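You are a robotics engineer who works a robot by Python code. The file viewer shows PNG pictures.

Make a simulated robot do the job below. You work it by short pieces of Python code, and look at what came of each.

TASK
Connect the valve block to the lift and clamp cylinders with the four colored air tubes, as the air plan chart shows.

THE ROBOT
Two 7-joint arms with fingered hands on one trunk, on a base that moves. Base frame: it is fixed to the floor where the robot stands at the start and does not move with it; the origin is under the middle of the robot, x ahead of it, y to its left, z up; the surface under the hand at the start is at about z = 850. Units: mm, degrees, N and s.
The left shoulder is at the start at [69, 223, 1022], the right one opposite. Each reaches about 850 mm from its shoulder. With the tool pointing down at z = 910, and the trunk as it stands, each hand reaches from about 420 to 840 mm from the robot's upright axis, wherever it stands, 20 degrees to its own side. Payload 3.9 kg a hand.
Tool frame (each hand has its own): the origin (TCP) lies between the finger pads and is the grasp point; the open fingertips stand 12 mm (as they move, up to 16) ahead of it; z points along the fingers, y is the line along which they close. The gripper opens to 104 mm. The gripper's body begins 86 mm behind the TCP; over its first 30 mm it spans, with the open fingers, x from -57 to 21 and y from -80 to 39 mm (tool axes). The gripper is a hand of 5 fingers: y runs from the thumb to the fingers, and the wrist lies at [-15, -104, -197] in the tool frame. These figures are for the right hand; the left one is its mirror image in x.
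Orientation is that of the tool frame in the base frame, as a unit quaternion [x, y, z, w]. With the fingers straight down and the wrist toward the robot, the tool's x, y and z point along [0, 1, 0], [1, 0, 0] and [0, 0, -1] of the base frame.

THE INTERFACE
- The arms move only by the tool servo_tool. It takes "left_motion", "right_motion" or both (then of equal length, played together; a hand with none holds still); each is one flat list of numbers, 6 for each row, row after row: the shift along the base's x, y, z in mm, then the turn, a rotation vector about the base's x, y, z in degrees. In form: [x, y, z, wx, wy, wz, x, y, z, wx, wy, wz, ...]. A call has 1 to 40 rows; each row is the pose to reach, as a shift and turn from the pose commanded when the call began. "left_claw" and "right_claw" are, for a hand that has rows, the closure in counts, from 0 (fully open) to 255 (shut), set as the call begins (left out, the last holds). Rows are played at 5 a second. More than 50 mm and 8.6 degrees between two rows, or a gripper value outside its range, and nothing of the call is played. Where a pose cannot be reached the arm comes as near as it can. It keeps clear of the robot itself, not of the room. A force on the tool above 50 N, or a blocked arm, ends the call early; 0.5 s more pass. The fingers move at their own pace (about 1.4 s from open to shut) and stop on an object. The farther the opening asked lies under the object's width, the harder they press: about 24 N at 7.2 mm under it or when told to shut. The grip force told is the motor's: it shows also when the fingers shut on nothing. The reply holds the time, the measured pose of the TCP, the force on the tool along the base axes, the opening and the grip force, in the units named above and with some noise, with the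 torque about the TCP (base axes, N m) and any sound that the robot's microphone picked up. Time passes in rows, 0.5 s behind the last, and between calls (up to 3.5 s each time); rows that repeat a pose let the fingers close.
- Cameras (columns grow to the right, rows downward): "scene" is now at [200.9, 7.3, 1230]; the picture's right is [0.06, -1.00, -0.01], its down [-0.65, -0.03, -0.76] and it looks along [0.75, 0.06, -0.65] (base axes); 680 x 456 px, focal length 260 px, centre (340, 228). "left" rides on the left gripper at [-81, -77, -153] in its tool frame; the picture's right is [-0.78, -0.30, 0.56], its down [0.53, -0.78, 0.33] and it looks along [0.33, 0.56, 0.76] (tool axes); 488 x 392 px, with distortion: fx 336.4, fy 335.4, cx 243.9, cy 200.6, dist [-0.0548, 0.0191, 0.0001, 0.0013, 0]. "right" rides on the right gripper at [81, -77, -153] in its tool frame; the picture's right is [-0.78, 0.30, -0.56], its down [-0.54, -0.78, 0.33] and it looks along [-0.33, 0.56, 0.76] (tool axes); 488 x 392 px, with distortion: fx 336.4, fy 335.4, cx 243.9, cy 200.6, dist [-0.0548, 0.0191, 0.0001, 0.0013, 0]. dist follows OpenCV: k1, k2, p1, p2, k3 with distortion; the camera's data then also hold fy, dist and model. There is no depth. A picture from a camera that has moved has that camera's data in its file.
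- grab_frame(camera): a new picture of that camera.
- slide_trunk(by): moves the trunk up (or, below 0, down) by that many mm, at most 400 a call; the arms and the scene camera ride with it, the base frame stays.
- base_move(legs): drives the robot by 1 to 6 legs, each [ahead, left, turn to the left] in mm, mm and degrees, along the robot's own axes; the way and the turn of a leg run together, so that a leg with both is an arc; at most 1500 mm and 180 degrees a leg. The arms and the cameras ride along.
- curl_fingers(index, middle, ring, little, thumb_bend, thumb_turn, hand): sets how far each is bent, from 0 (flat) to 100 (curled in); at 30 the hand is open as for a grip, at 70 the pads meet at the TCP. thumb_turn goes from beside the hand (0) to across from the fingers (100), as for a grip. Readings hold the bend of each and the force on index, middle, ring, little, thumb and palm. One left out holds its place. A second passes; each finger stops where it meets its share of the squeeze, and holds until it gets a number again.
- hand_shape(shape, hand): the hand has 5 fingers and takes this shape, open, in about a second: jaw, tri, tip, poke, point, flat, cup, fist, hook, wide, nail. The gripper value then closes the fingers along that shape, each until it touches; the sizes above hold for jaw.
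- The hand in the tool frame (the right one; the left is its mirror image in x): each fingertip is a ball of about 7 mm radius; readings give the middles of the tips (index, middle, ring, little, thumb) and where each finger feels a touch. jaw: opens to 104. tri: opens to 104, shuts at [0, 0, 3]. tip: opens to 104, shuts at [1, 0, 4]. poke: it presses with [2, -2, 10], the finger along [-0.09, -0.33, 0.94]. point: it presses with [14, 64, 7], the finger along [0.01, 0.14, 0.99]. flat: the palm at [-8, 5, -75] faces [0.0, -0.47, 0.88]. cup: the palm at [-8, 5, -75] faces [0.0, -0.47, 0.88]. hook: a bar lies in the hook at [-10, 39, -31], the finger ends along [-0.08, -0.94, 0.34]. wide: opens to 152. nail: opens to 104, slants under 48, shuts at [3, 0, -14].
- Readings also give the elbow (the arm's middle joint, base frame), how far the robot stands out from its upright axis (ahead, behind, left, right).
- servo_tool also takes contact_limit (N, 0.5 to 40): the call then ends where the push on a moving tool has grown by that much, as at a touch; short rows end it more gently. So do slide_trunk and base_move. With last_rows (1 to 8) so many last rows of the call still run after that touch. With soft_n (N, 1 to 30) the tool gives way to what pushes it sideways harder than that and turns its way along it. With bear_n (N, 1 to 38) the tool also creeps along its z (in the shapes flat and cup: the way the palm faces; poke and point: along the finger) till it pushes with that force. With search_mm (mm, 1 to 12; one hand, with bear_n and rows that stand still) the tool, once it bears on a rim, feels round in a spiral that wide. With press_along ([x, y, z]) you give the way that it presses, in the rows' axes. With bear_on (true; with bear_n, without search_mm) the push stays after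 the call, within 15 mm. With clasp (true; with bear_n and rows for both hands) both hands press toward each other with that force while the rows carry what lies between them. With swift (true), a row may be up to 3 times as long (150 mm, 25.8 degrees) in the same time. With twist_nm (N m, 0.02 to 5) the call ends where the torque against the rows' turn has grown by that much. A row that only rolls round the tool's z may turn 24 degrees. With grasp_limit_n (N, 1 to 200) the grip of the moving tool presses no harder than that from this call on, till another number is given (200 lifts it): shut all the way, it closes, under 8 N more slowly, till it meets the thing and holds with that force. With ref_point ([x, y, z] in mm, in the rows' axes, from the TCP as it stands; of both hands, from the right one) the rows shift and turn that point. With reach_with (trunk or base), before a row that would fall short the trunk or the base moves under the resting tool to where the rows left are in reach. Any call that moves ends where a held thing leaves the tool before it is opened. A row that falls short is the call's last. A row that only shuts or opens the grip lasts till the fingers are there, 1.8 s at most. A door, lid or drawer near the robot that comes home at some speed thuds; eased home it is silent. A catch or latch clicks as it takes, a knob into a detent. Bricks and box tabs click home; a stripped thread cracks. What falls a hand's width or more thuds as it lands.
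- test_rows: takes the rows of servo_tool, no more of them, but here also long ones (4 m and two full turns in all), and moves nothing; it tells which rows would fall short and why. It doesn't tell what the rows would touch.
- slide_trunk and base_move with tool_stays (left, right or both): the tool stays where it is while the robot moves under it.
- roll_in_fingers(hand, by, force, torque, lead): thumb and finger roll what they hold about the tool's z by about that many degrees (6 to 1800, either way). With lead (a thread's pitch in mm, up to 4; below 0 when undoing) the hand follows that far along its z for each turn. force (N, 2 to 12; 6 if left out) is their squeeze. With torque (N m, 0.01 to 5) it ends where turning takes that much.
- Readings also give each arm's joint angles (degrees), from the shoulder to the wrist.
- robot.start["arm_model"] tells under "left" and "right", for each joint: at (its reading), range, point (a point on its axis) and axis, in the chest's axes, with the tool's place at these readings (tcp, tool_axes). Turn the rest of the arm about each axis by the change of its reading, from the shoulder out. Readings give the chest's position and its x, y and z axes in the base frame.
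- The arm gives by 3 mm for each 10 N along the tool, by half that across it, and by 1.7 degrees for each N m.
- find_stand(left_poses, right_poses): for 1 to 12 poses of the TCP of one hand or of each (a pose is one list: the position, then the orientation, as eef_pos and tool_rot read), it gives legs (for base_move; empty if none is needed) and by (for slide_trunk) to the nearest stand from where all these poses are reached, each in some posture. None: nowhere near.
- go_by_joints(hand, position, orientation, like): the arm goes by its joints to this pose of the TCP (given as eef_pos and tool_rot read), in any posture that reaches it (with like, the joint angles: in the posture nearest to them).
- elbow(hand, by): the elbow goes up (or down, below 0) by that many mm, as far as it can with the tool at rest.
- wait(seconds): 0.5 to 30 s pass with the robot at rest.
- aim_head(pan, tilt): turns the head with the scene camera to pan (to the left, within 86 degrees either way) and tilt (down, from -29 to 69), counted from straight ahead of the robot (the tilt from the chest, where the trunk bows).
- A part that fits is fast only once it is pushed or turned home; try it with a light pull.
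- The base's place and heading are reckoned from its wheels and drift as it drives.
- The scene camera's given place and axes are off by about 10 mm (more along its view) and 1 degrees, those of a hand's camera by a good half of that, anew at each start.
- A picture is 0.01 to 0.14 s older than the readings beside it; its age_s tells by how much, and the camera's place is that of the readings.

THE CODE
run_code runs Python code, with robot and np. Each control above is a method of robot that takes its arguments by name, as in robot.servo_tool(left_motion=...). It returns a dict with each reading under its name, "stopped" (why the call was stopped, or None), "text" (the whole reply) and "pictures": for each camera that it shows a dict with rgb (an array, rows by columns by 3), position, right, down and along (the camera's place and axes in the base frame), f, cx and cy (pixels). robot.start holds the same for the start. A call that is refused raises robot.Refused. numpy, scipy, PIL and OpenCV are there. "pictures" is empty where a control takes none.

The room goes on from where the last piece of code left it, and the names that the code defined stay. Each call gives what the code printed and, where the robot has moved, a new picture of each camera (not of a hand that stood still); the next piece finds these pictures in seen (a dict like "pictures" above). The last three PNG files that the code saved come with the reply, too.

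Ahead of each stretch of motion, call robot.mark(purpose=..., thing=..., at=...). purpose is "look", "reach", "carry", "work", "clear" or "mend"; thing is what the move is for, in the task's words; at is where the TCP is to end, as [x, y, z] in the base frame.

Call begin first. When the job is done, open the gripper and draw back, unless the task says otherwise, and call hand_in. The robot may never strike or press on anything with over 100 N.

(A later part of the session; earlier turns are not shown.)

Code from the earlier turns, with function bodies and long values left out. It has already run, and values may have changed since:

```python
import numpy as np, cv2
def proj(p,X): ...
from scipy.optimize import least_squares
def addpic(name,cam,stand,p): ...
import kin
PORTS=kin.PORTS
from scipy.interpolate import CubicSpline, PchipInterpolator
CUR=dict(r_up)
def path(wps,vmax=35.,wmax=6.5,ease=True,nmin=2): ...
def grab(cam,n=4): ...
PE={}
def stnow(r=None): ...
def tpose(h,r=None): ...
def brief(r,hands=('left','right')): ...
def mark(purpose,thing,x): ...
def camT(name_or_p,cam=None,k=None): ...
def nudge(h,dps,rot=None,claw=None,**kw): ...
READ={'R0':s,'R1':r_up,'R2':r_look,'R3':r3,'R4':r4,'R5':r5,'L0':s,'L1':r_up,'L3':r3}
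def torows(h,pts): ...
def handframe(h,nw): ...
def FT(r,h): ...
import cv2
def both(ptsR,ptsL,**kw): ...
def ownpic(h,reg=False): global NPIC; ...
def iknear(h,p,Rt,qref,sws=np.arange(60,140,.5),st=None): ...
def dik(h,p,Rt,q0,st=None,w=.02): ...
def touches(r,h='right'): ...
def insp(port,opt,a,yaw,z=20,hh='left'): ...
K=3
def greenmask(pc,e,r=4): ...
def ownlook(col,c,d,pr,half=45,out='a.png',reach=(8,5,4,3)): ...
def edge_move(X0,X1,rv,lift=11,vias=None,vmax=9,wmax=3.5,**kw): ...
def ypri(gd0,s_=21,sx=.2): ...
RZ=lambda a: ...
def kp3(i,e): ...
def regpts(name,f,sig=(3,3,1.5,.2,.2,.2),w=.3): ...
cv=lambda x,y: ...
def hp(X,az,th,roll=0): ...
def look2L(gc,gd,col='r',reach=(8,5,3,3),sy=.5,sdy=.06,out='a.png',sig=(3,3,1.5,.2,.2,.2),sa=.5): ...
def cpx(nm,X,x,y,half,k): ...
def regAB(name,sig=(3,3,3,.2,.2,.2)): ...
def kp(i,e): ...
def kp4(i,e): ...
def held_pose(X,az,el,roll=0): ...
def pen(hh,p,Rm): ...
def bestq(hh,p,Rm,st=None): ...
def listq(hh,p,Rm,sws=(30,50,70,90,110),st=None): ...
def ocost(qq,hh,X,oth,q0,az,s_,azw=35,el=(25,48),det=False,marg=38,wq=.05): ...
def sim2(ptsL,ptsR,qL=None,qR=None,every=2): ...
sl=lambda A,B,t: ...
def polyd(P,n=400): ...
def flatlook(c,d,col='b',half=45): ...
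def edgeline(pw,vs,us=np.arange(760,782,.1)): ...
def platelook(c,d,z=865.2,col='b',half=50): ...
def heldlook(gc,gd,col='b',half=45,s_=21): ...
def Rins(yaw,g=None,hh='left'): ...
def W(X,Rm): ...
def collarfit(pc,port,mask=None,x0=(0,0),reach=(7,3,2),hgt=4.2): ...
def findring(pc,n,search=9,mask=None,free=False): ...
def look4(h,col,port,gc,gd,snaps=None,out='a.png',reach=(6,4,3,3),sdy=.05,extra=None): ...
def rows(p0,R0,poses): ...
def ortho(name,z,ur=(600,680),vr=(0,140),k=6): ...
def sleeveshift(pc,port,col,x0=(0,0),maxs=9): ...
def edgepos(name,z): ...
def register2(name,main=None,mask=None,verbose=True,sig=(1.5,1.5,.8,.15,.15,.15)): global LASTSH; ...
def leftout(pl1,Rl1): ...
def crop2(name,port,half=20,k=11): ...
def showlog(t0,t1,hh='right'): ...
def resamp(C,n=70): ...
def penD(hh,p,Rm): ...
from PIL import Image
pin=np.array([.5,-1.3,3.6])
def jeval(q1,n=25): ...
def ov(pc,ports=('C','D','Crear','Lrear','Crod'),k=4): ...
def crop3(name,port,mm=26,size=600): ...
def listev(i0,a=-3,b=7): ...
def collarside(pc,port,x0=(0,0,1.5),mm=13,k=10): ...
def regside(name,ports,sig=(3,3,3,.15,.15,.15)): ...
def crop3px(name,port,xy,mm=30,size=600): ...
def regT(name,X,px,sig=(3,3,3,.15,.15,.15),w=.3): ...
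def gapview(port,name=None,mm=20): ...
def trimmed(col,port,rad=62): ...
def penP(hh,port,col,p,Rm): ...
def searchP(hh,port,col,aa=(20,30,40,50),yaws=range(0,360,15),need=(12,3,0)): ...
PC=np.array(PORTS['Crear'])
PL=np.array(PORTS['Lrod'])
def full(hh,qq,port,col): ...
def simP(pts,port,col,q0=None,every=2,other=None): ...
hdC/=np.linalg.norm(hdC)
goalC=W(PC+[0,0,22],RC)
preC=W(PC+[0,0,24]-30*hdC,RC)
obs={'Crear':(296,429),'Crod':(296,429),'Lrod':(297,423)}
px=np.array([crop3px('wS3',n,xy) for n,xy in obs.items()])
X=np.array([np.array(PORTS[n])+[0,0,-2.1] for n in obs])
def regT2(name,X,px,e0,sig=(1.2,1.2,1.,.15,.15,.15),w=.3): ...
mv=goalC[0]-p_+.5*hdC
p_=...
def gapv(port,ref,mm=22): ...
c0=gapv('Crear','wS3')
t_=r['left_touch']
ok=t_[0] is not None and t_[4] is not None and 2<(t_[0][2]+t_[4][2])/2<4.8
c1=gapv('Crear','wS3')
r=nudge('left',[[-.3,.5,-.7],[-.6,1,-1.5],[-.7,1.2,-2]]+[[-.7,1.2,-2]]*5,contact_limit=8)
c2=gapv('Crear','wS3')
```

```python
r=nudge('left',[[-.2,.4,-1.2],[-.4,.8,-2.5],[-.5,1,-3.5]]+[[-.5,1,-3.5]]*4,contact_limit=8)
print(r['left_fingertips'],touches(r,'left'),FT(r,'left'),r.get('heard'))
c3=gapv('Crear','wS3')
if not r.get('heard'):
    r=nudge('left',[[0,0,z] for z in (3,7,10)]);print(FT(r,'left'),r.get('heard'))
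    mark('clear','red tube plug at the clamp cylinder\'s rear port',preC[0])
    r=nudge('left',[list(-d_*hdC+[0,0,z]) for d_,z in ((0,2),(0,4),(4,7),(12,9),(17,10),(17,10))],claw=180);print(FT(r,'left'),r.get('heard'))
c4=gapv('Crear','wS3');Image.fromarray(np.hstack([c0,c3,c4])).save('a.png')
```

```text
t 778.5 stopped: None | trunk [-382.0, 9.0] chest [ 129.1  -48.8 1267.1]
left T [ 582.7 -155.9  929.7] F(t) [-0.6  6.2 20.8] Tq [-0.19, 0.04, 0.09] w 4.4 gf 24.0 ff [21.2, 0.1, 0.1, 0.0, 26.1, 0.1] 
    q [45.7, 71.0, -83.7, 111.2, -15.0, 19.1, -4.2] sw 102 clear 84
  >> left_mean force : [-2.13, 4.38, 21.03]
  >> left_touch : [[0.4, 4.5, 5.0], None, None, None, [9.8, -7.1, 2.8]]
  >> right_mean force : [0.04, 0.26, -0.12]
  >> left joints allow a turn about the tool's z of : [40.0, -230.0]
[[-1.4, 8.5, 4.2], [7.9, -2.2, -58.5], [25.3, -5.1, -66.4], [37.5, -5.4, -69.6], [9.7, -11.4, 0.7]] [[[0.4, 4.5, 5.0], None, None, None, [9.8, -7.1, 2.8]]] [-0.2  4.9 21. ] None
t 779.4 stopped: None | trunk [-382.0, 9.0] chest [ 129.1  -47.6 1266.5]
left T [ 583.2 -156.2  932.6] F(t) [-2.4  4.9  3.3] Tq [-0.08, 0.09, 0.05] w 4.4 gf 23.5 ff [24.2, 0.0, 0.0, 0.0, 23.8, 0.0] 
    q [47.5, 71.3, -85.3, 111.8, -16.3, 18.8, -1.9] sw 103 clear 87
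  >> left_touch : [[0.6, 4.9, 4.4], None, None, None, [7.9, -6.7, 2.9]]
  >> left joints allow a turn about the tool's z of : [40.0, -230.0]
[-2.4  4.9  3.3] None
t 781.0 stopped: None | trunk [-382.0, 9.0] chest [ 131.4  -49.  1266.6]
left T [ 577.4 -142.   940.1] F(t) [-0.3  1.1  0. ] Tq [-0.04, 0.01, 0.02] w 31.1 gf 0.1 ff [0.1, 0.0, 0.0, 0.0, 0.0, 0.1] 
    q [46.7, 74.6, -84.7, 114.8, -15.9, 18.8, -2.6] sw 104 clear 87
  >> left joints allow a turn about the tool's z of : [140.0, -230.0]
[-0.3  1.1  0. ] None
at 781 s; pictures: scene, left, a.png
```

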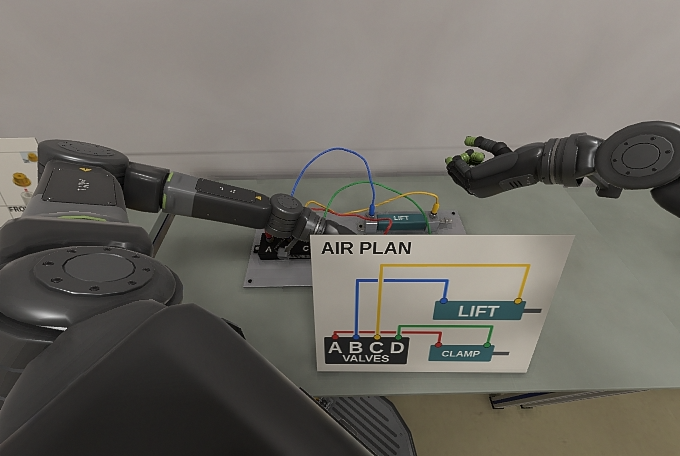

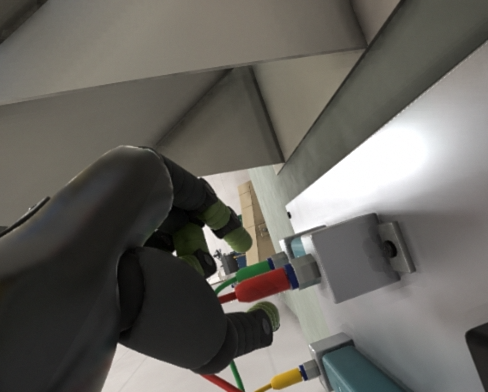

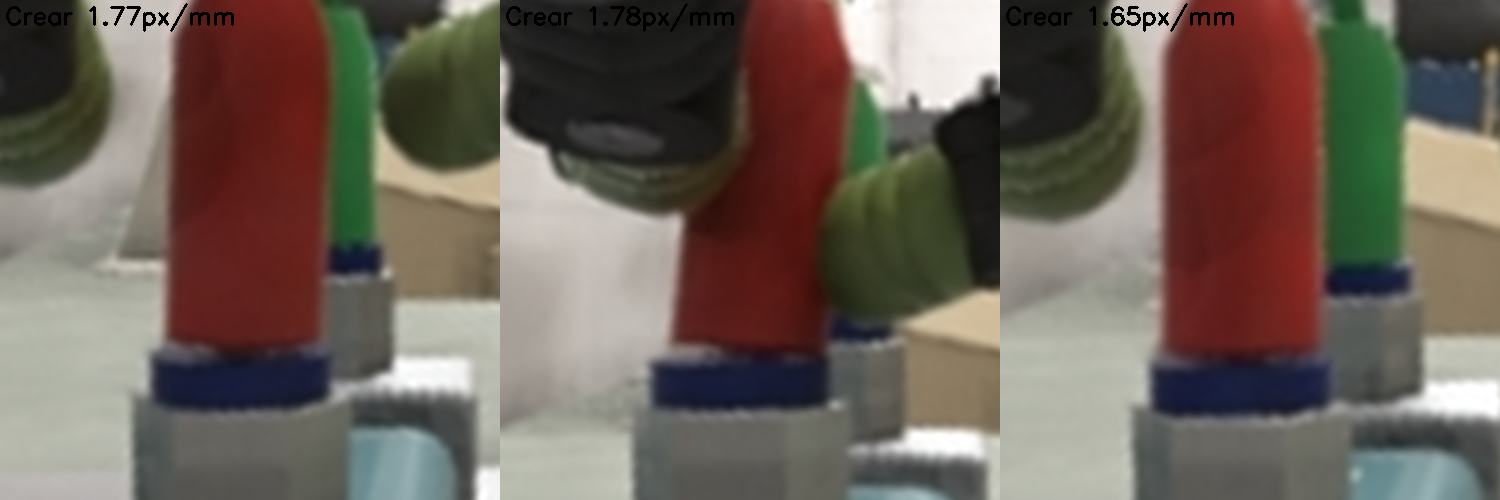

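```python
np.set_printoptions(precision=0);stn=stnow()
pL,RL=tpose('left');pR,RR=tpose('right')
for a_,yaw in ((45,15),(45,20),(50,15),(50,20),(52,15),(55,15),(55,20)):
    p_,Rm=insp('Lrod','a',a_,yaw,z=22);print(a_,yaw,np.round(penP('left','Lrod','y',p_,Rm)))
_,RY=insp('Lrod','a',50,15);hdY=RY[:,2]*[1,1,0];hdY/=np.linalg.norm(hdY);goalY=W(PL+[0,0,22],RY);preY=W(PL+[0,0,36]-26*hdY,RY)
ptsR=path([(pR,RR),(np.array([580,-420,1215.]),RR),(np.array([500,-560,1230.]),RR)],40,5)
qRout=CUR['right_joint angles']
for p_,R_ in ptsR: qRout=dik('right',p_,R_,qRout,stn)
print('qRout',qRout,len(ptsR))
wps=[(pL,RL),(np.array([570,-118,965.]),sl(RL,RY,.02)),(np.array([580,-125,1040.]),sl(RL,RY,.12)),(np.array([640,-215,1075.]),sl(RL,RY,.42)),(np.array([690,-320,1045.]),sl(RL,RY,.8)),(np.array([688,-335,990.]),sl(RL,RY,.97)),preY]
ptsY=path(wps,32,5);out=simP(ptsY+[goalY],'Lrod','y',every=1,other=qRout)
```

```text
45 15 [ 25.  37.  67.   9.   3. 128.]
45 20 [ 20.  38.  76.  10.   8. 132.]
50 15 [ 35.  41.  68.   6.   7. 126.]
50 20 [ 29.  44.  76.   7.  11. 131.]
52 15 [ 39.  43.  69.   5.   9. 126.]
55 15 [ 47.  45.  71.   4.   9. 125.]
55 20 [ 41.  45.  77.   4.  11. 129.]
qRout [ 86.  52. -69.  73. -47.  76. -11.] 10
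x y z | q | sw | armbig armtube big low r y g b other
[[ 574. -131.  947.   46.   77.  -84.  117.  -15.   19.   -3.  105.   86.   39.   28.   31.   34.   53.   52.   49.  330.]
 [ 570. -118.  967.   47.   81.  -84.  121.  -15.   18.   -1.  106.   81.   57.   24.   45.   44.   72.   61.   66.  330.]
 [ 572. -119.  997.   53.   84.  -86.  125.  -22.   15.   11.  105.   69.   85.   30.   57.   46.   89.   73.   80.  330.]
 [ 576. -122. 1027.   61.   86.  -88.  129.  -35.   13.   31.  103.   65.  113.   22.   75.   55.  104.   90.   96.  330.]
 [ 584. -129. 1046.   69.   86.  -93.  131.  -59.   10.   60.  101.   62.  134.   20.   88.   61.  119.  103.  113.  330.]
 [ 594. -142. 1057.   69.   83.  -89.  132.  -96.   11.  102.   98.   56.  148.   22.   93.   59.  127.  111.  126.  330.]
 [ 607. -162. 1065.   63.   79.  -79.  131. -120.   16.  131.   93.   52.  162.   30.  100.   60.  135.  121.  124.  330.]
 [ 621. -184. 1071.   61.   73.  -74.  130. -130.   24.  144.   89.   53.  170.   22.  109.   65.  145.  112.  118.  330.]
 [ 634. -205. 1074.   61.   67.  -71.  127. -135.   31.  152.   85.   58.  169.   19.  118.   70.  145.  101.  116.  330.]
 [ 644. -223. 1075.   60.   62.  -69.  125. -140.   37.  159.   81.   60.  164.   16.  122.   77.  133.   93.  117.  315.]
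 [ 655. -241. 1073.   61.   57.  -68.  122. -143.   44.  163.   78.   61.  154.   14.  120.   84.  120.   87.  119.  299.]
 [ 665. -261. 1070.   61.   51.  -68.  118. -146.   49.  167.   76.   61.  144.   14.  121.   89.  107.   85.  122.  284.]
 [ 675. -279. 1065.   62.   46.  -67.  114. -149.   54.  171.   73.   60.  126.   15.  124.   94.   94.   81.  127.  273.]
 [ 683. -296. 1060.   62.   41.  -67.  110. -152.   58.  174.   71.   58.  112.   16.  123.   94.   84.   78.  134.  260.]
 [ 688. -310. 1053.   63.   36.  -68.  106. -154.   62.  177.   70.   55.  103.   16.  121.  100.   76.   76.  142.  248.]
 [ 690. -320. 1045.   63.   32.  -68.  103. -157.   66.  181.   68.   50.   98.   14.  116.  109.   69.   74.  149.  240.]
 [ 690. -327. 1031.   62.   29.  -68.  100. -159.   69.  184.   67.   41.   94.   14.  105.  115.   59.   66.  154.  237.]
 [ 689. -333. 1011.   61.   26.  -69.   96. -162.   71.  188.   66.   28.   90.   19.   89.  112.   45.   51.  156.  239.]
 [ 688. -335.  986.   59.   23.  -69.   92. -165.   73.  191.   65.   13.   86.   16.   71.  106.   34.   34.  155.  238.]
 [ 686. -330.  966.   57.   23.  -70.   92. -167.   72.  193.   65.    5.   73.    7.   55.   96.   31.   19.  149.  244.]
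 [ 685. -327.  956.   56.   23.  -71.   91. -169.   72.  194.   65.    3.   66.    5.   48.   89.   33.   12.  146.  248.]
 [ 710. -320.  942.   56.   24.  -70.   88. -168.   67.  193.   66.   23.   53.   32.   45.   71.   10.   10.  129.  263.]
 [ 710. -320.  942.   56.   24.  -70.   88. -168.   67.  193.   66.   23.   53.   32.   45.   71.   10.   10.  129.  263.]]
rows 22 min [  3.  39.   5.  31.  34.  10.  10.  49. 237.] margin [101.  46.  54.  12.  -5.  42. -22.] end q [  56.   24.  -70.   88. -168.   67.  193.   66.]
at 781 s; pictures: none, as the robot has not moved
```

```python
q0=np.array(CUR['left_joint angles'])
def jpath(Qs,vmax=32,wmax=5):
    Qs=np.array(Qs,float);t=np.r_[0,np.cumsum(np.linalg.norm(np.diff(Qs,axis=0),axis=1))];f=PchipInterpolator(t,Qs);tt=np.linspace(0,t[-1],40)
    return [kin.fk('left',f(x),stn)[3:5] for x in tt]
best=[]
for a_,yaw in ((55,0),(55,5),(58,5),(52,0),(50,355)):
    _,RY=insp('Lrod','a',a_,yaw);hdY=RY[:,2]*[1,1,0];hdY/=np.linalg.norm(hdY);goalY=W(PL+[0,0,22],RY);preY=W(PL+[0,0,46]-20*hdY,RY)
    q1=dik('left',np.array([570,-118,970.]),RL,q0,stn)
    q2=dik('left',np.array([590,-125,1035.]),sl(RL,RY,.0),q1,stn)
    for sw in (90,100):
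        q5,_=iknear('left',*preY,np.array([70,33,-90,86,30,-45,10.]),sws=np.array([sw,sw+.1]),st=stn)
        q4,_=iknear('left',preY[0]+[5,-5,75],RY,q5,sws=np.array([sw,sw+.1]),st=stn)
        qm=(q2+q4)/2;pm,Rm_=kin.fk('left',qm,stn)[3:5]
        dense=jpath([q0,q1,q2,q4,q5]);pts=path([(pL,RL)]+dense[1:],32,5)
        print(a_,yaw,sw,'mid',pm,'q4',q4,'q5',q5);out=simP(pts+[goalY],'Lrod','y',every=0,other=qRout)
```

```text
55 0 90 mid [ 710. -260. 1070.] q4 [ 84.  34. -92.  96.  43. -55.  12.] q5 [ 76.  34. -94.  94.  33. -50.  17.]
rows 26 min [ 47.  40.  23.  30.  33.   7.   6.  49. 239.] margin [ 70.  53.  32.  21. 119.  71. 138.] end q [  88.   30. -115.   89.   32.  -38.   32.  109.]
55 0 100 mid [ 693. -265. 1060.] q4 [  93.   33. -104.   96.   45.  -49.   19.] q5 [  84.   32. -106.   94.   33.  -46.   25.]
rows 26 min [ 47.  39.  22.  30.  33.   7.   6.  49. 237.] margin [ 63.  50.  24.  21. 119.  76. 132.] end q [  93.   27. -123.   89.   31.  -35.   39.  116.]
55 5 90 mid [ 712. -263. 1068.] q4 [ 84.  32. -92.  96.  40. -59.  17.] q5 [ 76.  31. -94.  94.  30. -55.  22.]
rows 27 min [ 39.  39.  17.  30.  32.   7.   7.  49. 234.] margin [ 73.  52.  35.  21. 121.  64. 137.] end q [  86.   29. -112.   89.   31.  -44.   34.  106.]
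55 5 100 mid [ 696. -268. 1058.] q4 [  93.   31. -103.   96.   43.  -54.   24.] q5 [  84.   30. -106.   94.   32.  -51.   30.]
rows 27 min [ 39.  39.  17.  30.  32.   7.   7.  49. 233.] margin [ 66.  50.  27.  21. 120.  68. 131.] end q [  91.   27. -120.   89.   31.  -42.   41.  113.]
58 5 90 mid [ 716. -262. 1069.] q4 [ 85.  32. -92.  95.  45. -58.  16.] q5 [ 77.  32. -94.  93.  35. -53.  21.]
rows 27 min [ 49.  40.  22.  30.  33.   6.   7.  49. 236.] margin [ 70.  52.  33.  21. 116.  68. 137.] end q [  88.   29. -114.   87.   36.  -41.   34.  108.]
58 5 100 mid [ 699. -267. 1059.] q4 [  93.   32. -103.   95.   47.  -52.   22.] q5 [  85.   31. -105.   93.   36.  -49.   29.]
rows 27 min [ 49.  40.  22.  30.  33.   6.   7.  49. 234.] margin [ 64.  49.  25.  21. 115.  73. 131.] end q [  93.   26. -122.   87.   36.  -38.   41.  116.]
52 0 90 mid [ 706. -261. 1069.] q4 [ 84.  34. -92.  98.  39. -56.  13.] q5 [ 75.  33. -94.  95.  28. -52.  19.]
rows 26 min [ 38.  39.  18.  29.  32.   8.   5.  49. 238.] margin [ 72.  53.  34.  21. 125.  68. 139.] end q [  86.   30. -113.   90.   27.  -41.   32.  106.]
52 0 100 mid [ 689. -265. 1059.] q4 [  92.   33. -104.   98.   40.  -51.   21.] q5 [  84.   32. -106.   95.   29.  -48.   27.]
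rows 26 min [ 38.  39.  17.  30.  32.   8.   5.  49. 236.] margin [ 66.  51.  27.  21. 124.  71. 133.] end q [  90.   28. -120.   90.   27.  -39.   39.  113.]
50 355 90 mid [ 701. -257. 1070.] q4 [ 83.  36. -92.  99.  38. -52.   9.] q5 [ 75.  35. -94.  97.  27. -48.  14.]
rows 25 min [ 41.  39.  23.  29.  32.   8.   4.  49. 243.] margin [ 71.  54.  33.  21. 127.  72. 140.] end q [  86.   31. -114.   91.   24.  -37.   31.  108.]
50 355 100 mid [ 684. -262. 1060.] q4 [  92.   35. -104.   99.   39.  -47.   17.] q5 [  83.   34. -106.   97.   27.  -44.   24.]
rows 25 min [ 41.  39.  22.  29.  32.   8.   4.  49. 241.] margin [ 65.  52.  24.  21. 127.  75. 134.] end q [  91.   29. -122.   91.   23.  -35.   38.  114.]
at 781 s; pictures: none, as the robot has not moved
```

```python
_,RY=insp('Lrod','a',56,0);hdY=RY[:,2]*[1,1,0];hdY/=np.linalg.norm(hdY);goalY=W(PL+[0,0,22],RY);preY=W(PL+[0,0,46]-20*hdY,RY)
q5,_=iknear('left',*preY,np.array([70,33,-90,86,30,-45,10.]),sws=np.array([90,90.1]),st=stn);q4,_=iknear('left',preY[0]+[8,-5,75],RY,q5,sws=np.array([90,90.1]),st=stn)
q1=dik('left',np.array([572,-120,970.]),RL,q0,stn);q2=dik('left',np.array([593,-125,1035.]),RL,q1,stn)
ptsY=path([(pL,RL)]+jpath([q0,q1,q2,q4,q5])[1:],32,5)
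out=simP(ptsY+[goalY],'Lrod','y',every=1,other=qRout)
_=sim2(ptsY,ptsR,every=2)
```

```text
x y z | q | sw | armbig armtube big low r y g b other
[[ 575. -133.  950.   47.   77.  -85.  117.  -16.   19.   -2.  105.   86.   39.   30.   29.   32.   53.   51.   49.  330.]
 [ 572. -120.  971.   49.   81.  -85.  120.  -17.   20.    1.  106.   84.   55.   27.   44.   42.   69.   60.   58.  330.]
 [ 579. -119. 1001.   54.   83.  -85.  121.  -23.   23.   11.  104.   85.   75.   38.   57.   45.   72.   67.   59.  330.]
 [ 590. -123. 1029.   59.   84.  -84.  122.  -29.   25.   21.  101.   91.   98.   38.   74.   52.   76.   79.   64.  330.]
 [ 604. -135. 1053.   61.   83.  -82.  122.  -29.   24.   22.   99.   96.  112.   44.   84.   58.   74.   93.   66.  330.]
 [ 619. -152. 1072.   62.   81.  -81.  121.  -26.   21.   22.   97.   97.  117.   52.   88.   66.   74.   95.   71.  330.]
 [ 635. -170. 1089.   63.   79.  -79.  120.  -24.   17.   24.   95.   97.  121.   64.   94.   75.   77.   88.   81.  330.]
 [ 651. -187. 1104.   64.   76.  -78.  119.  -23.   13.   26.   93.   98.  126.   77.  100.   87.   85.   85.   94.  330.]
 [ 666. -203. 1115.   66.   74.  -80.  117.  -22.    8.   28.   92.  100.  131.   91.  105.  100.   97.   87.  108.  330.]
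 [ 680. -219. 1124.   70.   71.  -82.  116.  -21.    3.   31.   91.  102.  138.   91.  114.  115.  111.   92.  108.  330.]
 [ 693. -233. 1130.   74.   68.  -86.  115.  -18.   -2.   33.   92.  105.  145.   90.  124.  106.  127.  100.  110.  324.]
 [ 704. -246. 1132.   78.   65.  -90.  113.  -14.   -7.   34.   93.  106.  151.   88.  124.   96.  143.  112.  113.  313.]
 [ 714. -259. 1132.   82.   62.  -94.  112.   -9.  -12.   34.   94.  108.  158.   85.  122.   90.  145.  125.  116.  304.]
 [ 721. -271. 1129.   86.   59.  -97.  110.   -4.  -16.   34.   95.  111.  158.   81.  121.   86.  139.  139.  120.  297.]
 [ 726. -282. 1124.   89.   56. -101.  109.    1.  -21.   34.   97.  111.  158.   77.  123.   84.  133.  138.  124.  290.]
 [ 728. -292. 1116.   92.   52. -103.  107.    7.  -24.   33.   98.  111.  160.   72.  126.   86.  126.  133.  128.  283.]
 [ 728. -300. 1107.   94.   49. -106.  106.   13.  -28.   33.  100.  109.  158.   66.  131.   90.  117.  127.  133.  277.]
 [ 726. -308. 1097.   96.   46. -108.  104.   20.  -31.   32.  102.  108.  158.   59.  137.   95.  108.  120.  137.  272.]
 [ 721. -314. 1087.   98.   42. -110.  102.   26.  -34.   31.  104.  106.  159.   52.  143.  102.   99.  112.  141.  263.]
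 [ 714. -319. 1075.  100.   39. -112.  101.   33.  -36.   30.  106.  103.  161.   44.  148.  110.   90.  104.  145.  255.]
 [ 706. -322. 1064.  101.   36. -114.   99.   39.  -39.   28.  108.  100.  163.   37.  144.  118.   81.   95.  149.  247.]
 [ 699. -324. 1051.  102.   33. -115.   97.   46.  -41.   26.  110.   96.  164.   29.  132.  124.   73.   85.  151.  242.]
 [ 698. -324. 1027.  100.   30. -116.   95.   46.  -42.   27.  111.   84.  149.   27.  114.  113.   52.   66.  144.  248.]
 [ 695. -322.  997.   96.   30. -116.   94.   41.  -42.   30.  110.   66.  119.   36.   90.   93.   28.   40.  134.  261.]
 [ 691. -320.  976.   93.   30. -116.   94.   37.  -41.   32.  110.   55.   98.   44.   74.   81.   19.   21.  128.  272.]
 [ 690. -319.  966.   92.   30. -116.   94.   35.  -41.   33.  109.   51.   88.   47.   67.   76.   20.   11.  126.  278.]
 [ 709. -319.  942.   89.   29. -116.   88.   34.  -37.   32.  110.   69.   64.   71.   48.   57.    6.    6.  113.  299.]
 [ 709. -319.  942.   89.   29. -116.   88.   34.  -37.   32.  110.   69.   64.   71.   48.   57.    6.    6.  113.  299.]]
rows 27 min [ 51.  39.  27.  29.  32.   6.   6.  49. 242.] margin [ 68.  52.  31.  22. 118.  73. 138.] end q [  89.   29. -116.   88.   34.  -37.   32.  110.]
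L xyz q sw big low soft | R xyz q big soft gap
[575, -133, 950] [47, 77, -85, 117, -16, 19, -2] [105, 30, 29, 32] | [630, -297, 1172] [87, 28, -83, 92, -68, 41, 21] [50, 151, 195]
[579, -119, 1001] [54, 83, -85, 121, -23, 23, 11] [104, 38, 57, 45] | [607, -358, 1198] [87, 35, -78, 90, -61, 49, 13] [59, 198, 240]
[604, -135, 1053] [61, 83, -82, 122, -29, 24, 22] [99, 44, 84, 58] | [577, -426, 1216] [86, 41, -74, 87, -55, 58, 5] [63, 255, 276]
[635, -170, 1089] [63, 79, -79, 120, -24, 17, 24] [95, 64, 94, 75] | [541, -494, 1226] [86, 47, -71, 81, -50, 67, -3] [79, 316, 309]
[666, -203, 1115] [66, 74, -80, 117, -22, 8, 28] [92, 91, 105, 87] | [507, -549, 1230] [86, 51, -70, 75, -47, 74, -9] [117, 369, 330]
[693, -233, 1130] [74, 68, -86, 115, -18, -2, 33] [92, 90, 124, 100] | [500, -560, 1230] [86, 52, -69, 73, -47, 76, -11] [127, 380, 325]
[714, -259, 1132] [82, 62, -94, 112, -9, -12, 34] [94, 85, 122, 90] | [500, -560, 1230] [86, 52, -69, 73, -47, 76, -11] [127, 380, 305]
[726, -282, 1124] [89, 56, -101, 109, 1, -21, 34] [97, 77, 123, 84] | [500, -560, 1230] [86, 52, -69, 73, -47, 76, -11] [127, 380, 291]
[728, -300, 1107] [94, 49, -106, 106, 13, -28, 33] [100, 66, 131, 90] | [500, -560, 1230] [86, 52, -69, 73, -47, 76, -11] [127, 380, 278]
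[721, -314, 1087] [98, 42, -110, 102, 26, -34, 31] [104, 52, 120, 99] | [500, -560, 1230] [86, 52, -69, 73, -47, 76, -11] [127, 380, 264]
[706, -322, 1064] [101, 36, -114, 99, 39, -39, 28] [108, 37, 100, 81] | [500, -560, 1230] [86, 52, -69, 73, -47, 76, -11] [127, 380, 248]
[698, -324, 1027] [100, 30, -116, 95, 46, -42, 27] [111, 27, 67, 52] | [500, -560, 1230] [86, 52, -69, 73, -47, 76, -11] [127, 380, 249]
[691, -320, 976] [93, 30, -116, 94, 37, -41, 32] [110, 44, 26, 19] | [500, -560, 1230] [86, 52, -69, 73, -47, 76, -11] [127, 380, 274]
[690, -319, 966] [92, 30, -116, 94, 35, -41, 33] [109, 47, 22, 11] | [500, -560, 1230] [86, 52, -69, 73, -47, 76, -11] [127, 380, 279]
at 781 s; pictures: none, as the robot has not moved
```

```python
np.set_printoptions(precision=1)
mark('reach','yellow tube plug at the lift cylinder\'s rod-end port',goalY[0])
r=both(ptsR,ptsY[:17],right_claw=0,left_claw=186)
np.set_printoptions(precision=0);stn=stnow();out=simP(ptsY[17:]+[goalY],'Lrod','y',every=2);np.set_printoptions(precision=1)
lim=np.minimum(out[:,3:10]-kin.LO,kin.HI-out[:,3:10]).min()
if r['stopped'] is None and lim>10 and out[:,11].min()>30 and out[:,13].min()>20:
    r=robot.servo_tool(left_motion=torows('left',ptsY[17:]+[ptsY[-1]]));brief(r,['left']);print(preY[0])
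    addpic('wS4','left',K,grab('left',12));READ['wS4']=CUR;PE['wS4']=PE['wS3'].copy()
    Image.fromarray(ov(camT('wS4'),ports=('Crod','Lrear','Lrod'))).save('b.png')
    Image.fromarray(crop3('wS4','Lrod',30)).save('a.png')
```

```text
t 785.6 stopped: None | trunk [-382.0, 9.0] chest [ 129.3  -51.9 1269.1]
left T [ 727.8 -299.  1109.2] F(t) [ 0.4 -0.4 -0.3] Tq [-0.04, 0.0, 0.01] w 27.9 gf 0.2 ff [0.0, 0.0, 0.0, 0.0, 0.1, 0.0] 
    q [94.5, 49.4, -106.8, 106.3, 12.0, -28.2, 34.5] sw 101 clear 106
right T [ 499.7 -557.3 1228.4] F(t) [0.1 0.4 0.3] Tq [0.03, -0.01, -0.04] w 93.5 gf 0.1 ff [0.0, 0.0, 0.0, 0.0, 0.0, 0.0] 
    q [84.4, 52.3, -68.4, 75.6, -47.4, 75.0, -9.9] sw 74 clear 302
  >> left joints allow a turn about the tool's z of : [30.0, -200.0]
  >> right joints allow a turn about the tool's z of : [180.0, -120.0]
x y z | q | sw | armbig armtube big low r y g b other
[[ 726. -308. 1097.   97.   46. -109.  104.   19.  -30.   34.  103.  108.  158.   59.  137.   95.  108.  120.  137.  271.]
 [ 714. -319. 1075.  100.   39. -114.  101.   32.  -35.   31.  107.  103.  161.   44.  148.  110.   90.  104.  145.  254.]
 [ 699. -324. 1051.  102.   33. -117.   97.   45.  -40.   28.  111.   96.  164.   29.  132.  124.   73.   85.  151.  241.]
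 [ 695. -322.  997.   97.   30. -117.   94.   40.  -41.   31.  111.   65.  119.   36.   90.   93.   28.   40.  134.  260.]
 [ 690. -319.  966.   92.   30. -117.   94.   34.  -40.   34.  110.   51.   88.   47.   67.   76.   20.   11.  126.  276.]
 [ 709. -319.  942.   89.   29. -118.   88.   33.  -36.   33.  111.   69.   64.   71.   48.   57.    6.    6.  113.  298.]]
rows 10 min [ 51.  64.  27.  48.  57.   6.   6. 113. 241.] margin [ 68.  52.  29.  40. 118.  74. 138.] end q [  89.   29. -118.   88.   33.  -36.   33.  111.]
t 788.3 stopped: None | trunk [-382.0, 9.0] chest [ 129.4  -51.8 1267.8]
left T [ 689.7 -322.2  962.7] F(t) [-0.8  0.5 -0.4] Tq [0.01, 0.0, 0.02] w 27.9 gf 0.0 ff [0.1, 0.0, 0.1, 0.0, 0.0, 0.0] 
    q [93.2, 29.3, -118.3, 93.9, 34.6, -40.4, 35.6] sw 112 clear 48
  >> left joints allow a turn about the tool's z of : [20.0, -130.0]
[ 689.5 -319.3  965.8]
at 792 s; pictures: scene, right, left, b.png, a.png
```

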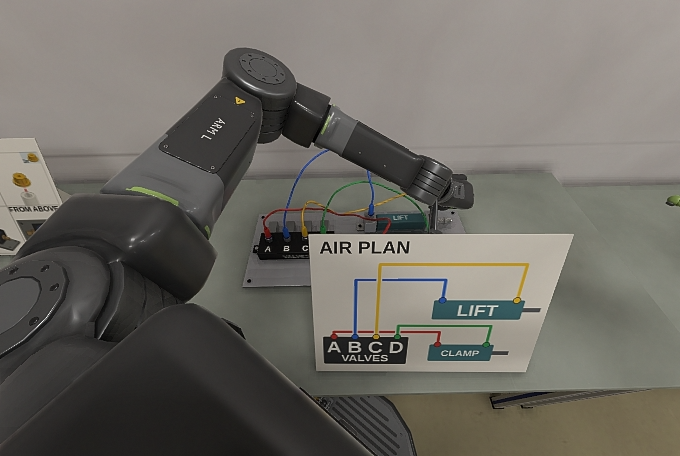

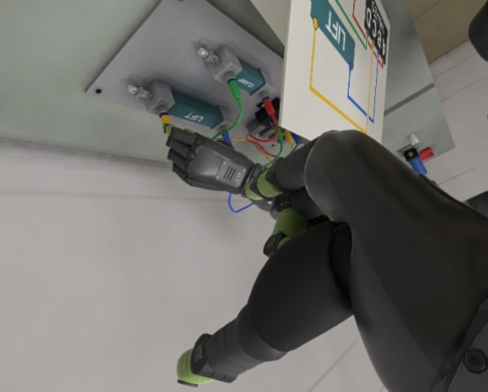

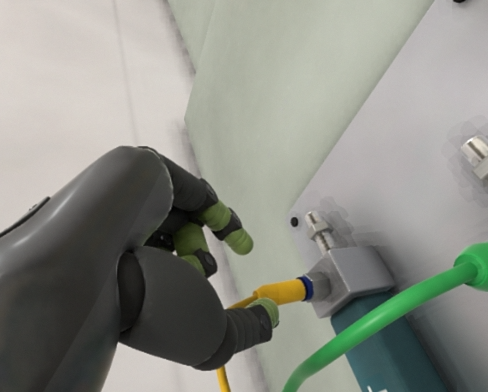

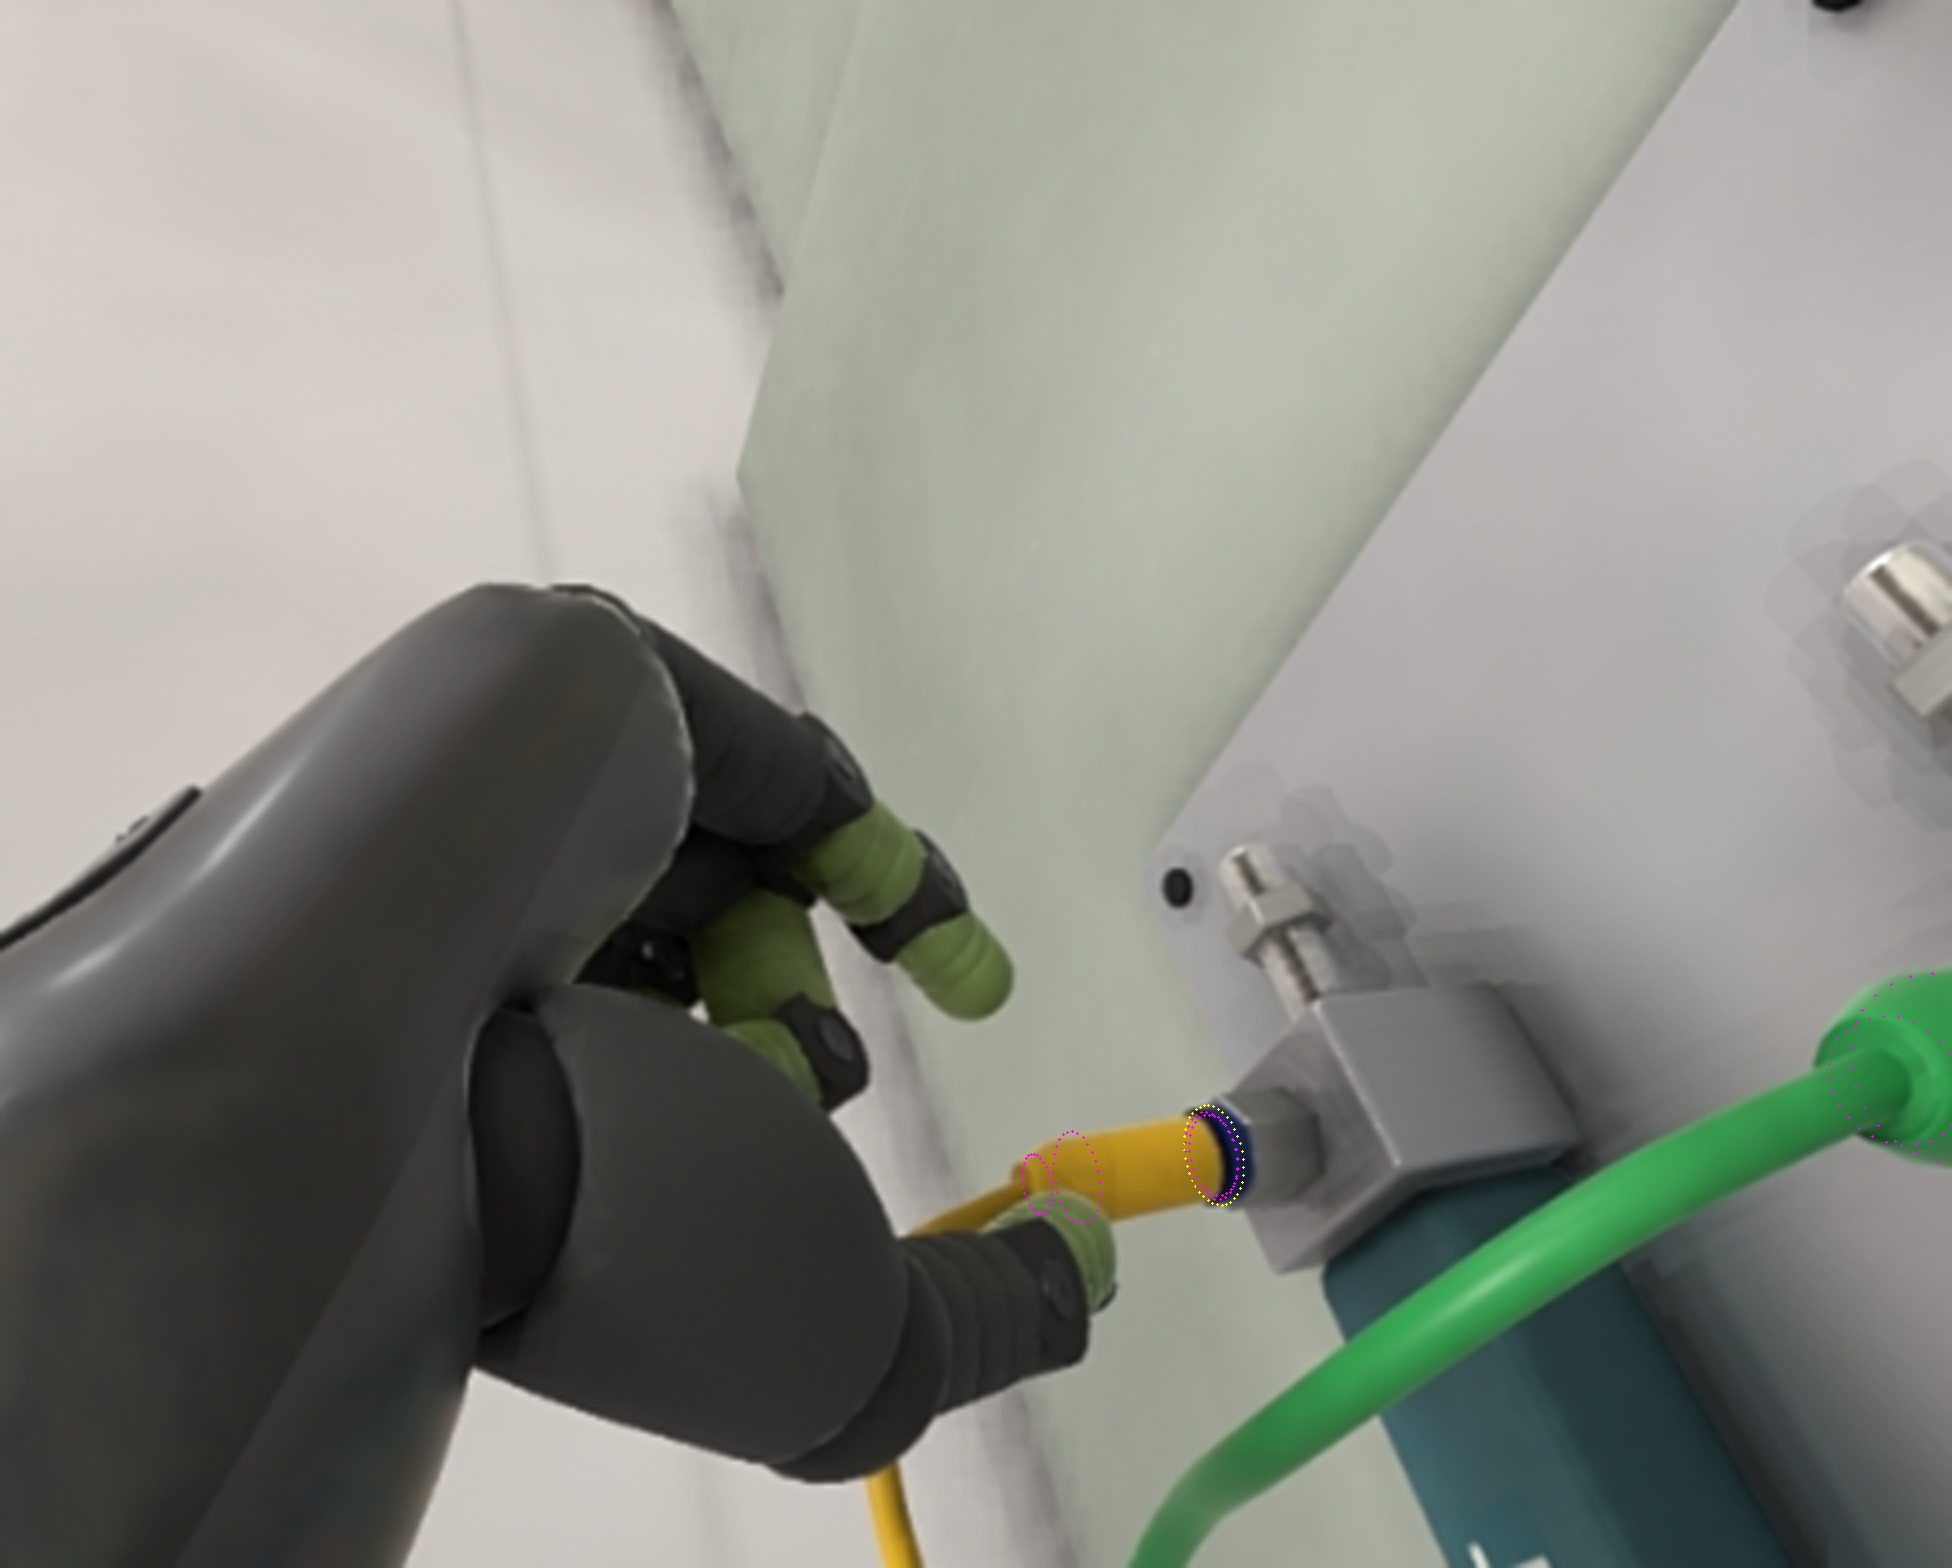

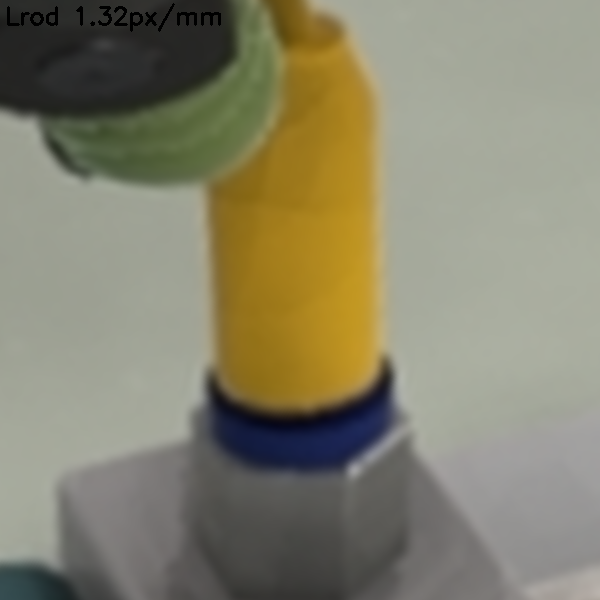

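```python
pw=camT('wS4');o=collarfit(pw,'Lrod');print(None if o is None else (o[0],len(o[1]),o[2],o[3]))
if o is not None and o[2]<.35:
    regT2('wS4',PL[None],(proj(pw,PL)[0]+o[0])[None],PE['wS3'].copy())
p_,Rm=handframe('left','wS4');print('tcp-read',p_-tpose('left')[0]);mv=goalY[0]-p_;print('move',mv)
pw=camT('wS4');Image.fromarray(ov(pw,ports=('Crod','Lrod'))[900:1300,900:]).save('a.png')
if np.linalg.norm(mv-[20,0,-24])<7:
    r=nudge('left',[mv*t for t in (.15,.45,.75,.93,1,1)],claw=194,contact_limit=4)
    nw=ownpic('left');PE[nw]=PE['wS4'].copy();pw=camT(nw);o=collarfit(pw,'Lrod');print(None if o is None else (o[0],len(o[1]),o[2],o[3]))
    if o is not None and o[2]<.35: regT2(nw,PL[None],(proj(pw,PL)[0]+o[0])[None],PE['wS4'].copy())
    p_,Rm=handframe('left',nw);print('pinch - port',p_+Rm@pin-PL);nY0=nw
    Image.fromarray(ov(camT(nw),ports=('Lrod',))[700:,600:1600]).save('b.png')
```

```text
(array([-2.6,  0.3]), 34, np.float64(0.1984021440190702), np.float64(-0.2876826605190529))
wS4 [2.03, -0.59, -0.11, -0.1, 0.2, -0.09] [[0.0, -0.0]]
tcp-read [ 0.5 -0.2 -0.8]
move [ 19.2   3.1 -20.1]
t 795.6 stopped: None | trunk [-382.0, 9.0] chest [ 129.5  -51.8 1267.8]
left T [ 707.5 -318.5  945.8] F(t) [ 0.5  0.7 -0.7] Tq [-0.01, 0.04, 0.04] w 23.4 gf 0.3 ff [0.0, 0.0, 0.0, 0.0, 0.0, 0.0] 
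    q [90.8, 29.7, -118.6, 89.9, 33.4, -36.8, 34.4] sw 112 clear 65
  >> left joints allow a turn about the tool's z of : [20.0, -180.0]
(array([-1.4, -2.2]), 38, np.float64(0.23565680975384634), np.float64(-0.2623662751696831))
w294 [2.72, 0.49, -0.28, -0.15, 0.24, -0.09] [[0.0, 0.0]]
pinch - port [-1.4  2.3 23.5]
at 798 s; pictures: scene, left, a.png, b.png
```

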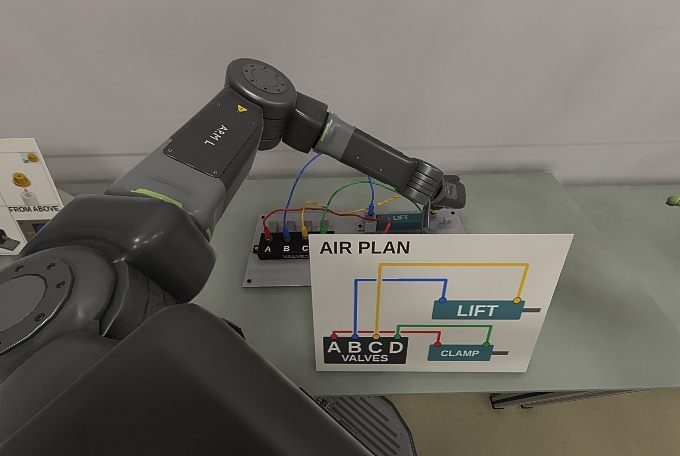

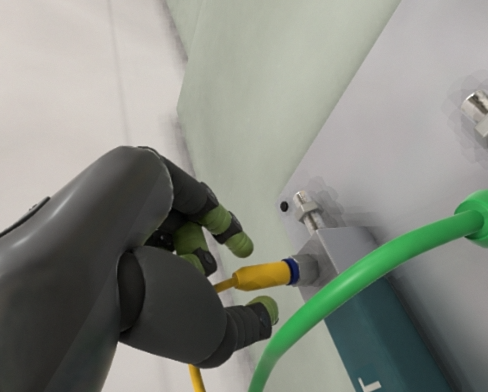

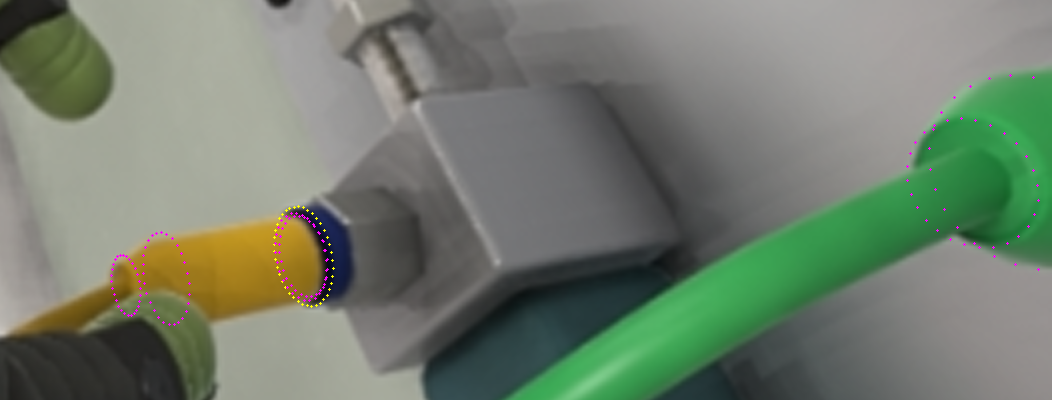

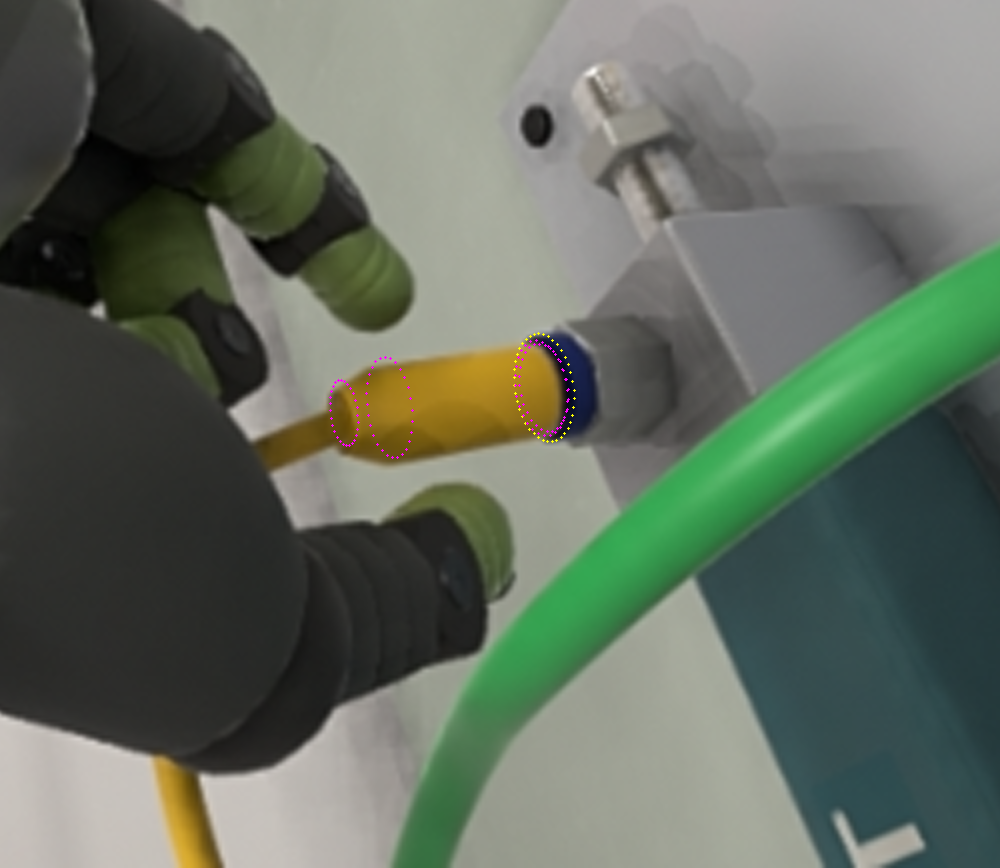

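```python
y0=crop3(nY0,'Lrod',28,560)
r=nudge('left',[[1,-1,0]]+[[1.7,-1.6,0]]*4,claw=255,grasp_limit_n=7)
print(r['left_fingertips'],touches(r,'left'),FT(r,'left'))
y1=gapv('Lrod',nY0,28);Image.fromarray(np.hstack([cv2.resize(y0,(500,500)),y1])).save('a.png')
```

```text
t 801.0 stopped: None | trunk [-382.0, 9.0] chest [ 129.7  -51.7 1267.8]
left T [ 710.6 -319.3  944.9] F(t) [0.2 0.7 0.6] Tq [-0.01, 0.02, -0.04] w 8.2 gf 7.3 ff [6.6, 0.0, 0.0, 0.1, 7.0, 0.1] 
    q [90.9, 29.6, -118.6, 89.4, 33.9, -36.4, 34.0] sw 112 clear 67
  >> left_mean force : [-0.28, 0.26, 0.12]
  >> left_touch : [[-1.2, 6.3, 4.9], None, None, None, [-1.0, -8.1, 2.6]]
  >> right_mean force : [-0.05, 0.02, 0.05]
  >> left joints allow a turn about the tool's z of : [20.0, -180.0]
[[-1.2, 10.8, 3.9], [9.0, -4.3, -51.2], [24.4, -7.4, -60.0], [35.6, -8.0, -66.6], [0.4, -13.0, 3.1]] [[[-1.2, 6.3, 4.9], None, None, None, [-1.0, -8.1, 2.6]]] [-0.2  0.4  0.1]
at 803 s; pictures: scene, left, a.png
```

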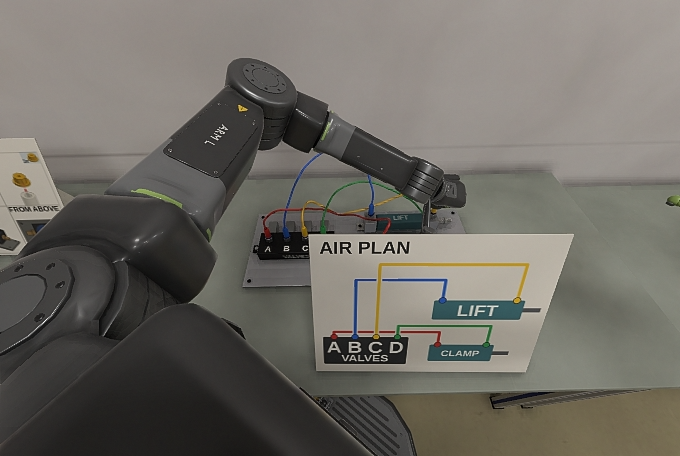

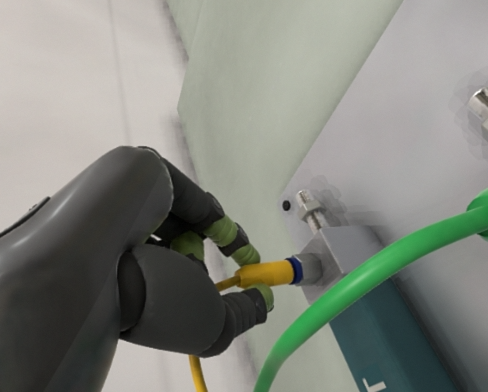

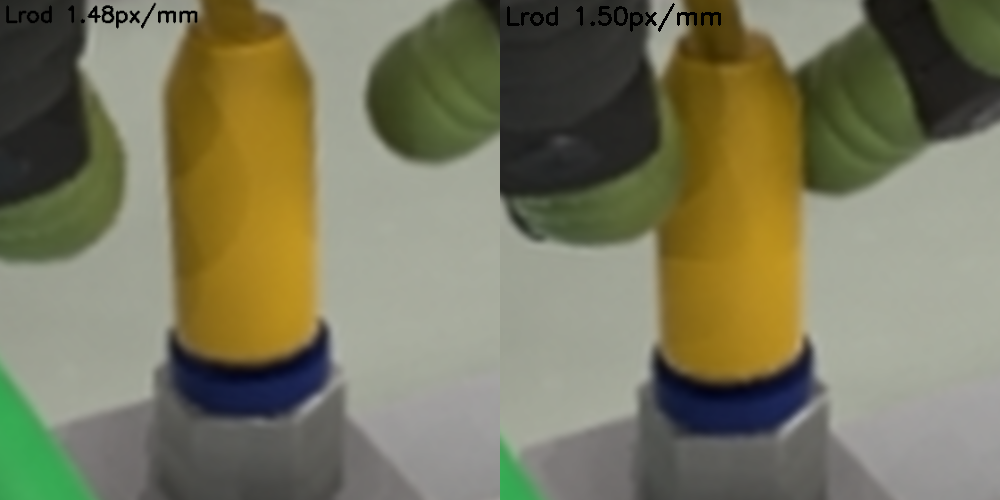

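```python
mark('work','yellow tube plug at the lift cylinder\'s rod-end port (press flush)',tpose('left')[0]-[0,0,3])
r=nudge('left',[[0,0,z] for z in (-1,-3,-6,-9,-12,-14,-15,-15,-15,-15,-15)],grasp_limit_n=200,contact_limit=23)
print(r['left_fingertips'],touches(r,'left'),FT(r,'left'),r.get('heard'))
y2=gapv('Lrod',nY0,28);Image.fromarray(np.hstack([y1,y2])).save('a.png')
```

```text
t 805.8 stopped: None | trunk [-382.0, 9.0] chest [ 126.9  -50.6 1276.2]
left T [ 709.5 -321.9  939.5] F(t) [-1.4  2.9 17.1] Tq [-0.02, -0.04, 0.04] w 6.8 gf 23.5 ff [22.5, 0.1, 0.0, 0.1, 26.3, 0.0] 
    q [88.3, 28.7, -118.1, 87.3, 30.6, -35.7, 35.7] sw 111 clear 65
  >> left_mean force : [-2.75, 1.29, 17.7]
  >> left_touch : [[0.1, 6.8, 4.1], None, None, None, [3.1, -7.0, 2.6]]
  >> right_mean force : [-0.32, 0.03, -0.13]
  >> left joints allow a turn about the tool's z of : [20.0, -170.0]
[[-0.8, 10.2, 3.6], [9.7, -3.1, -59.1], [24.5, -4.0, -65.7], [37.0, -6.0, -71.1], [3.6, -10.4, 2.2]] [[[0.1, 6.8, 4.1], None, None, None, [3.1, -7.0, 2.6]]] [-2.   2.3 17.7] None
at 808 s; pictures: scene, left, a.png
```

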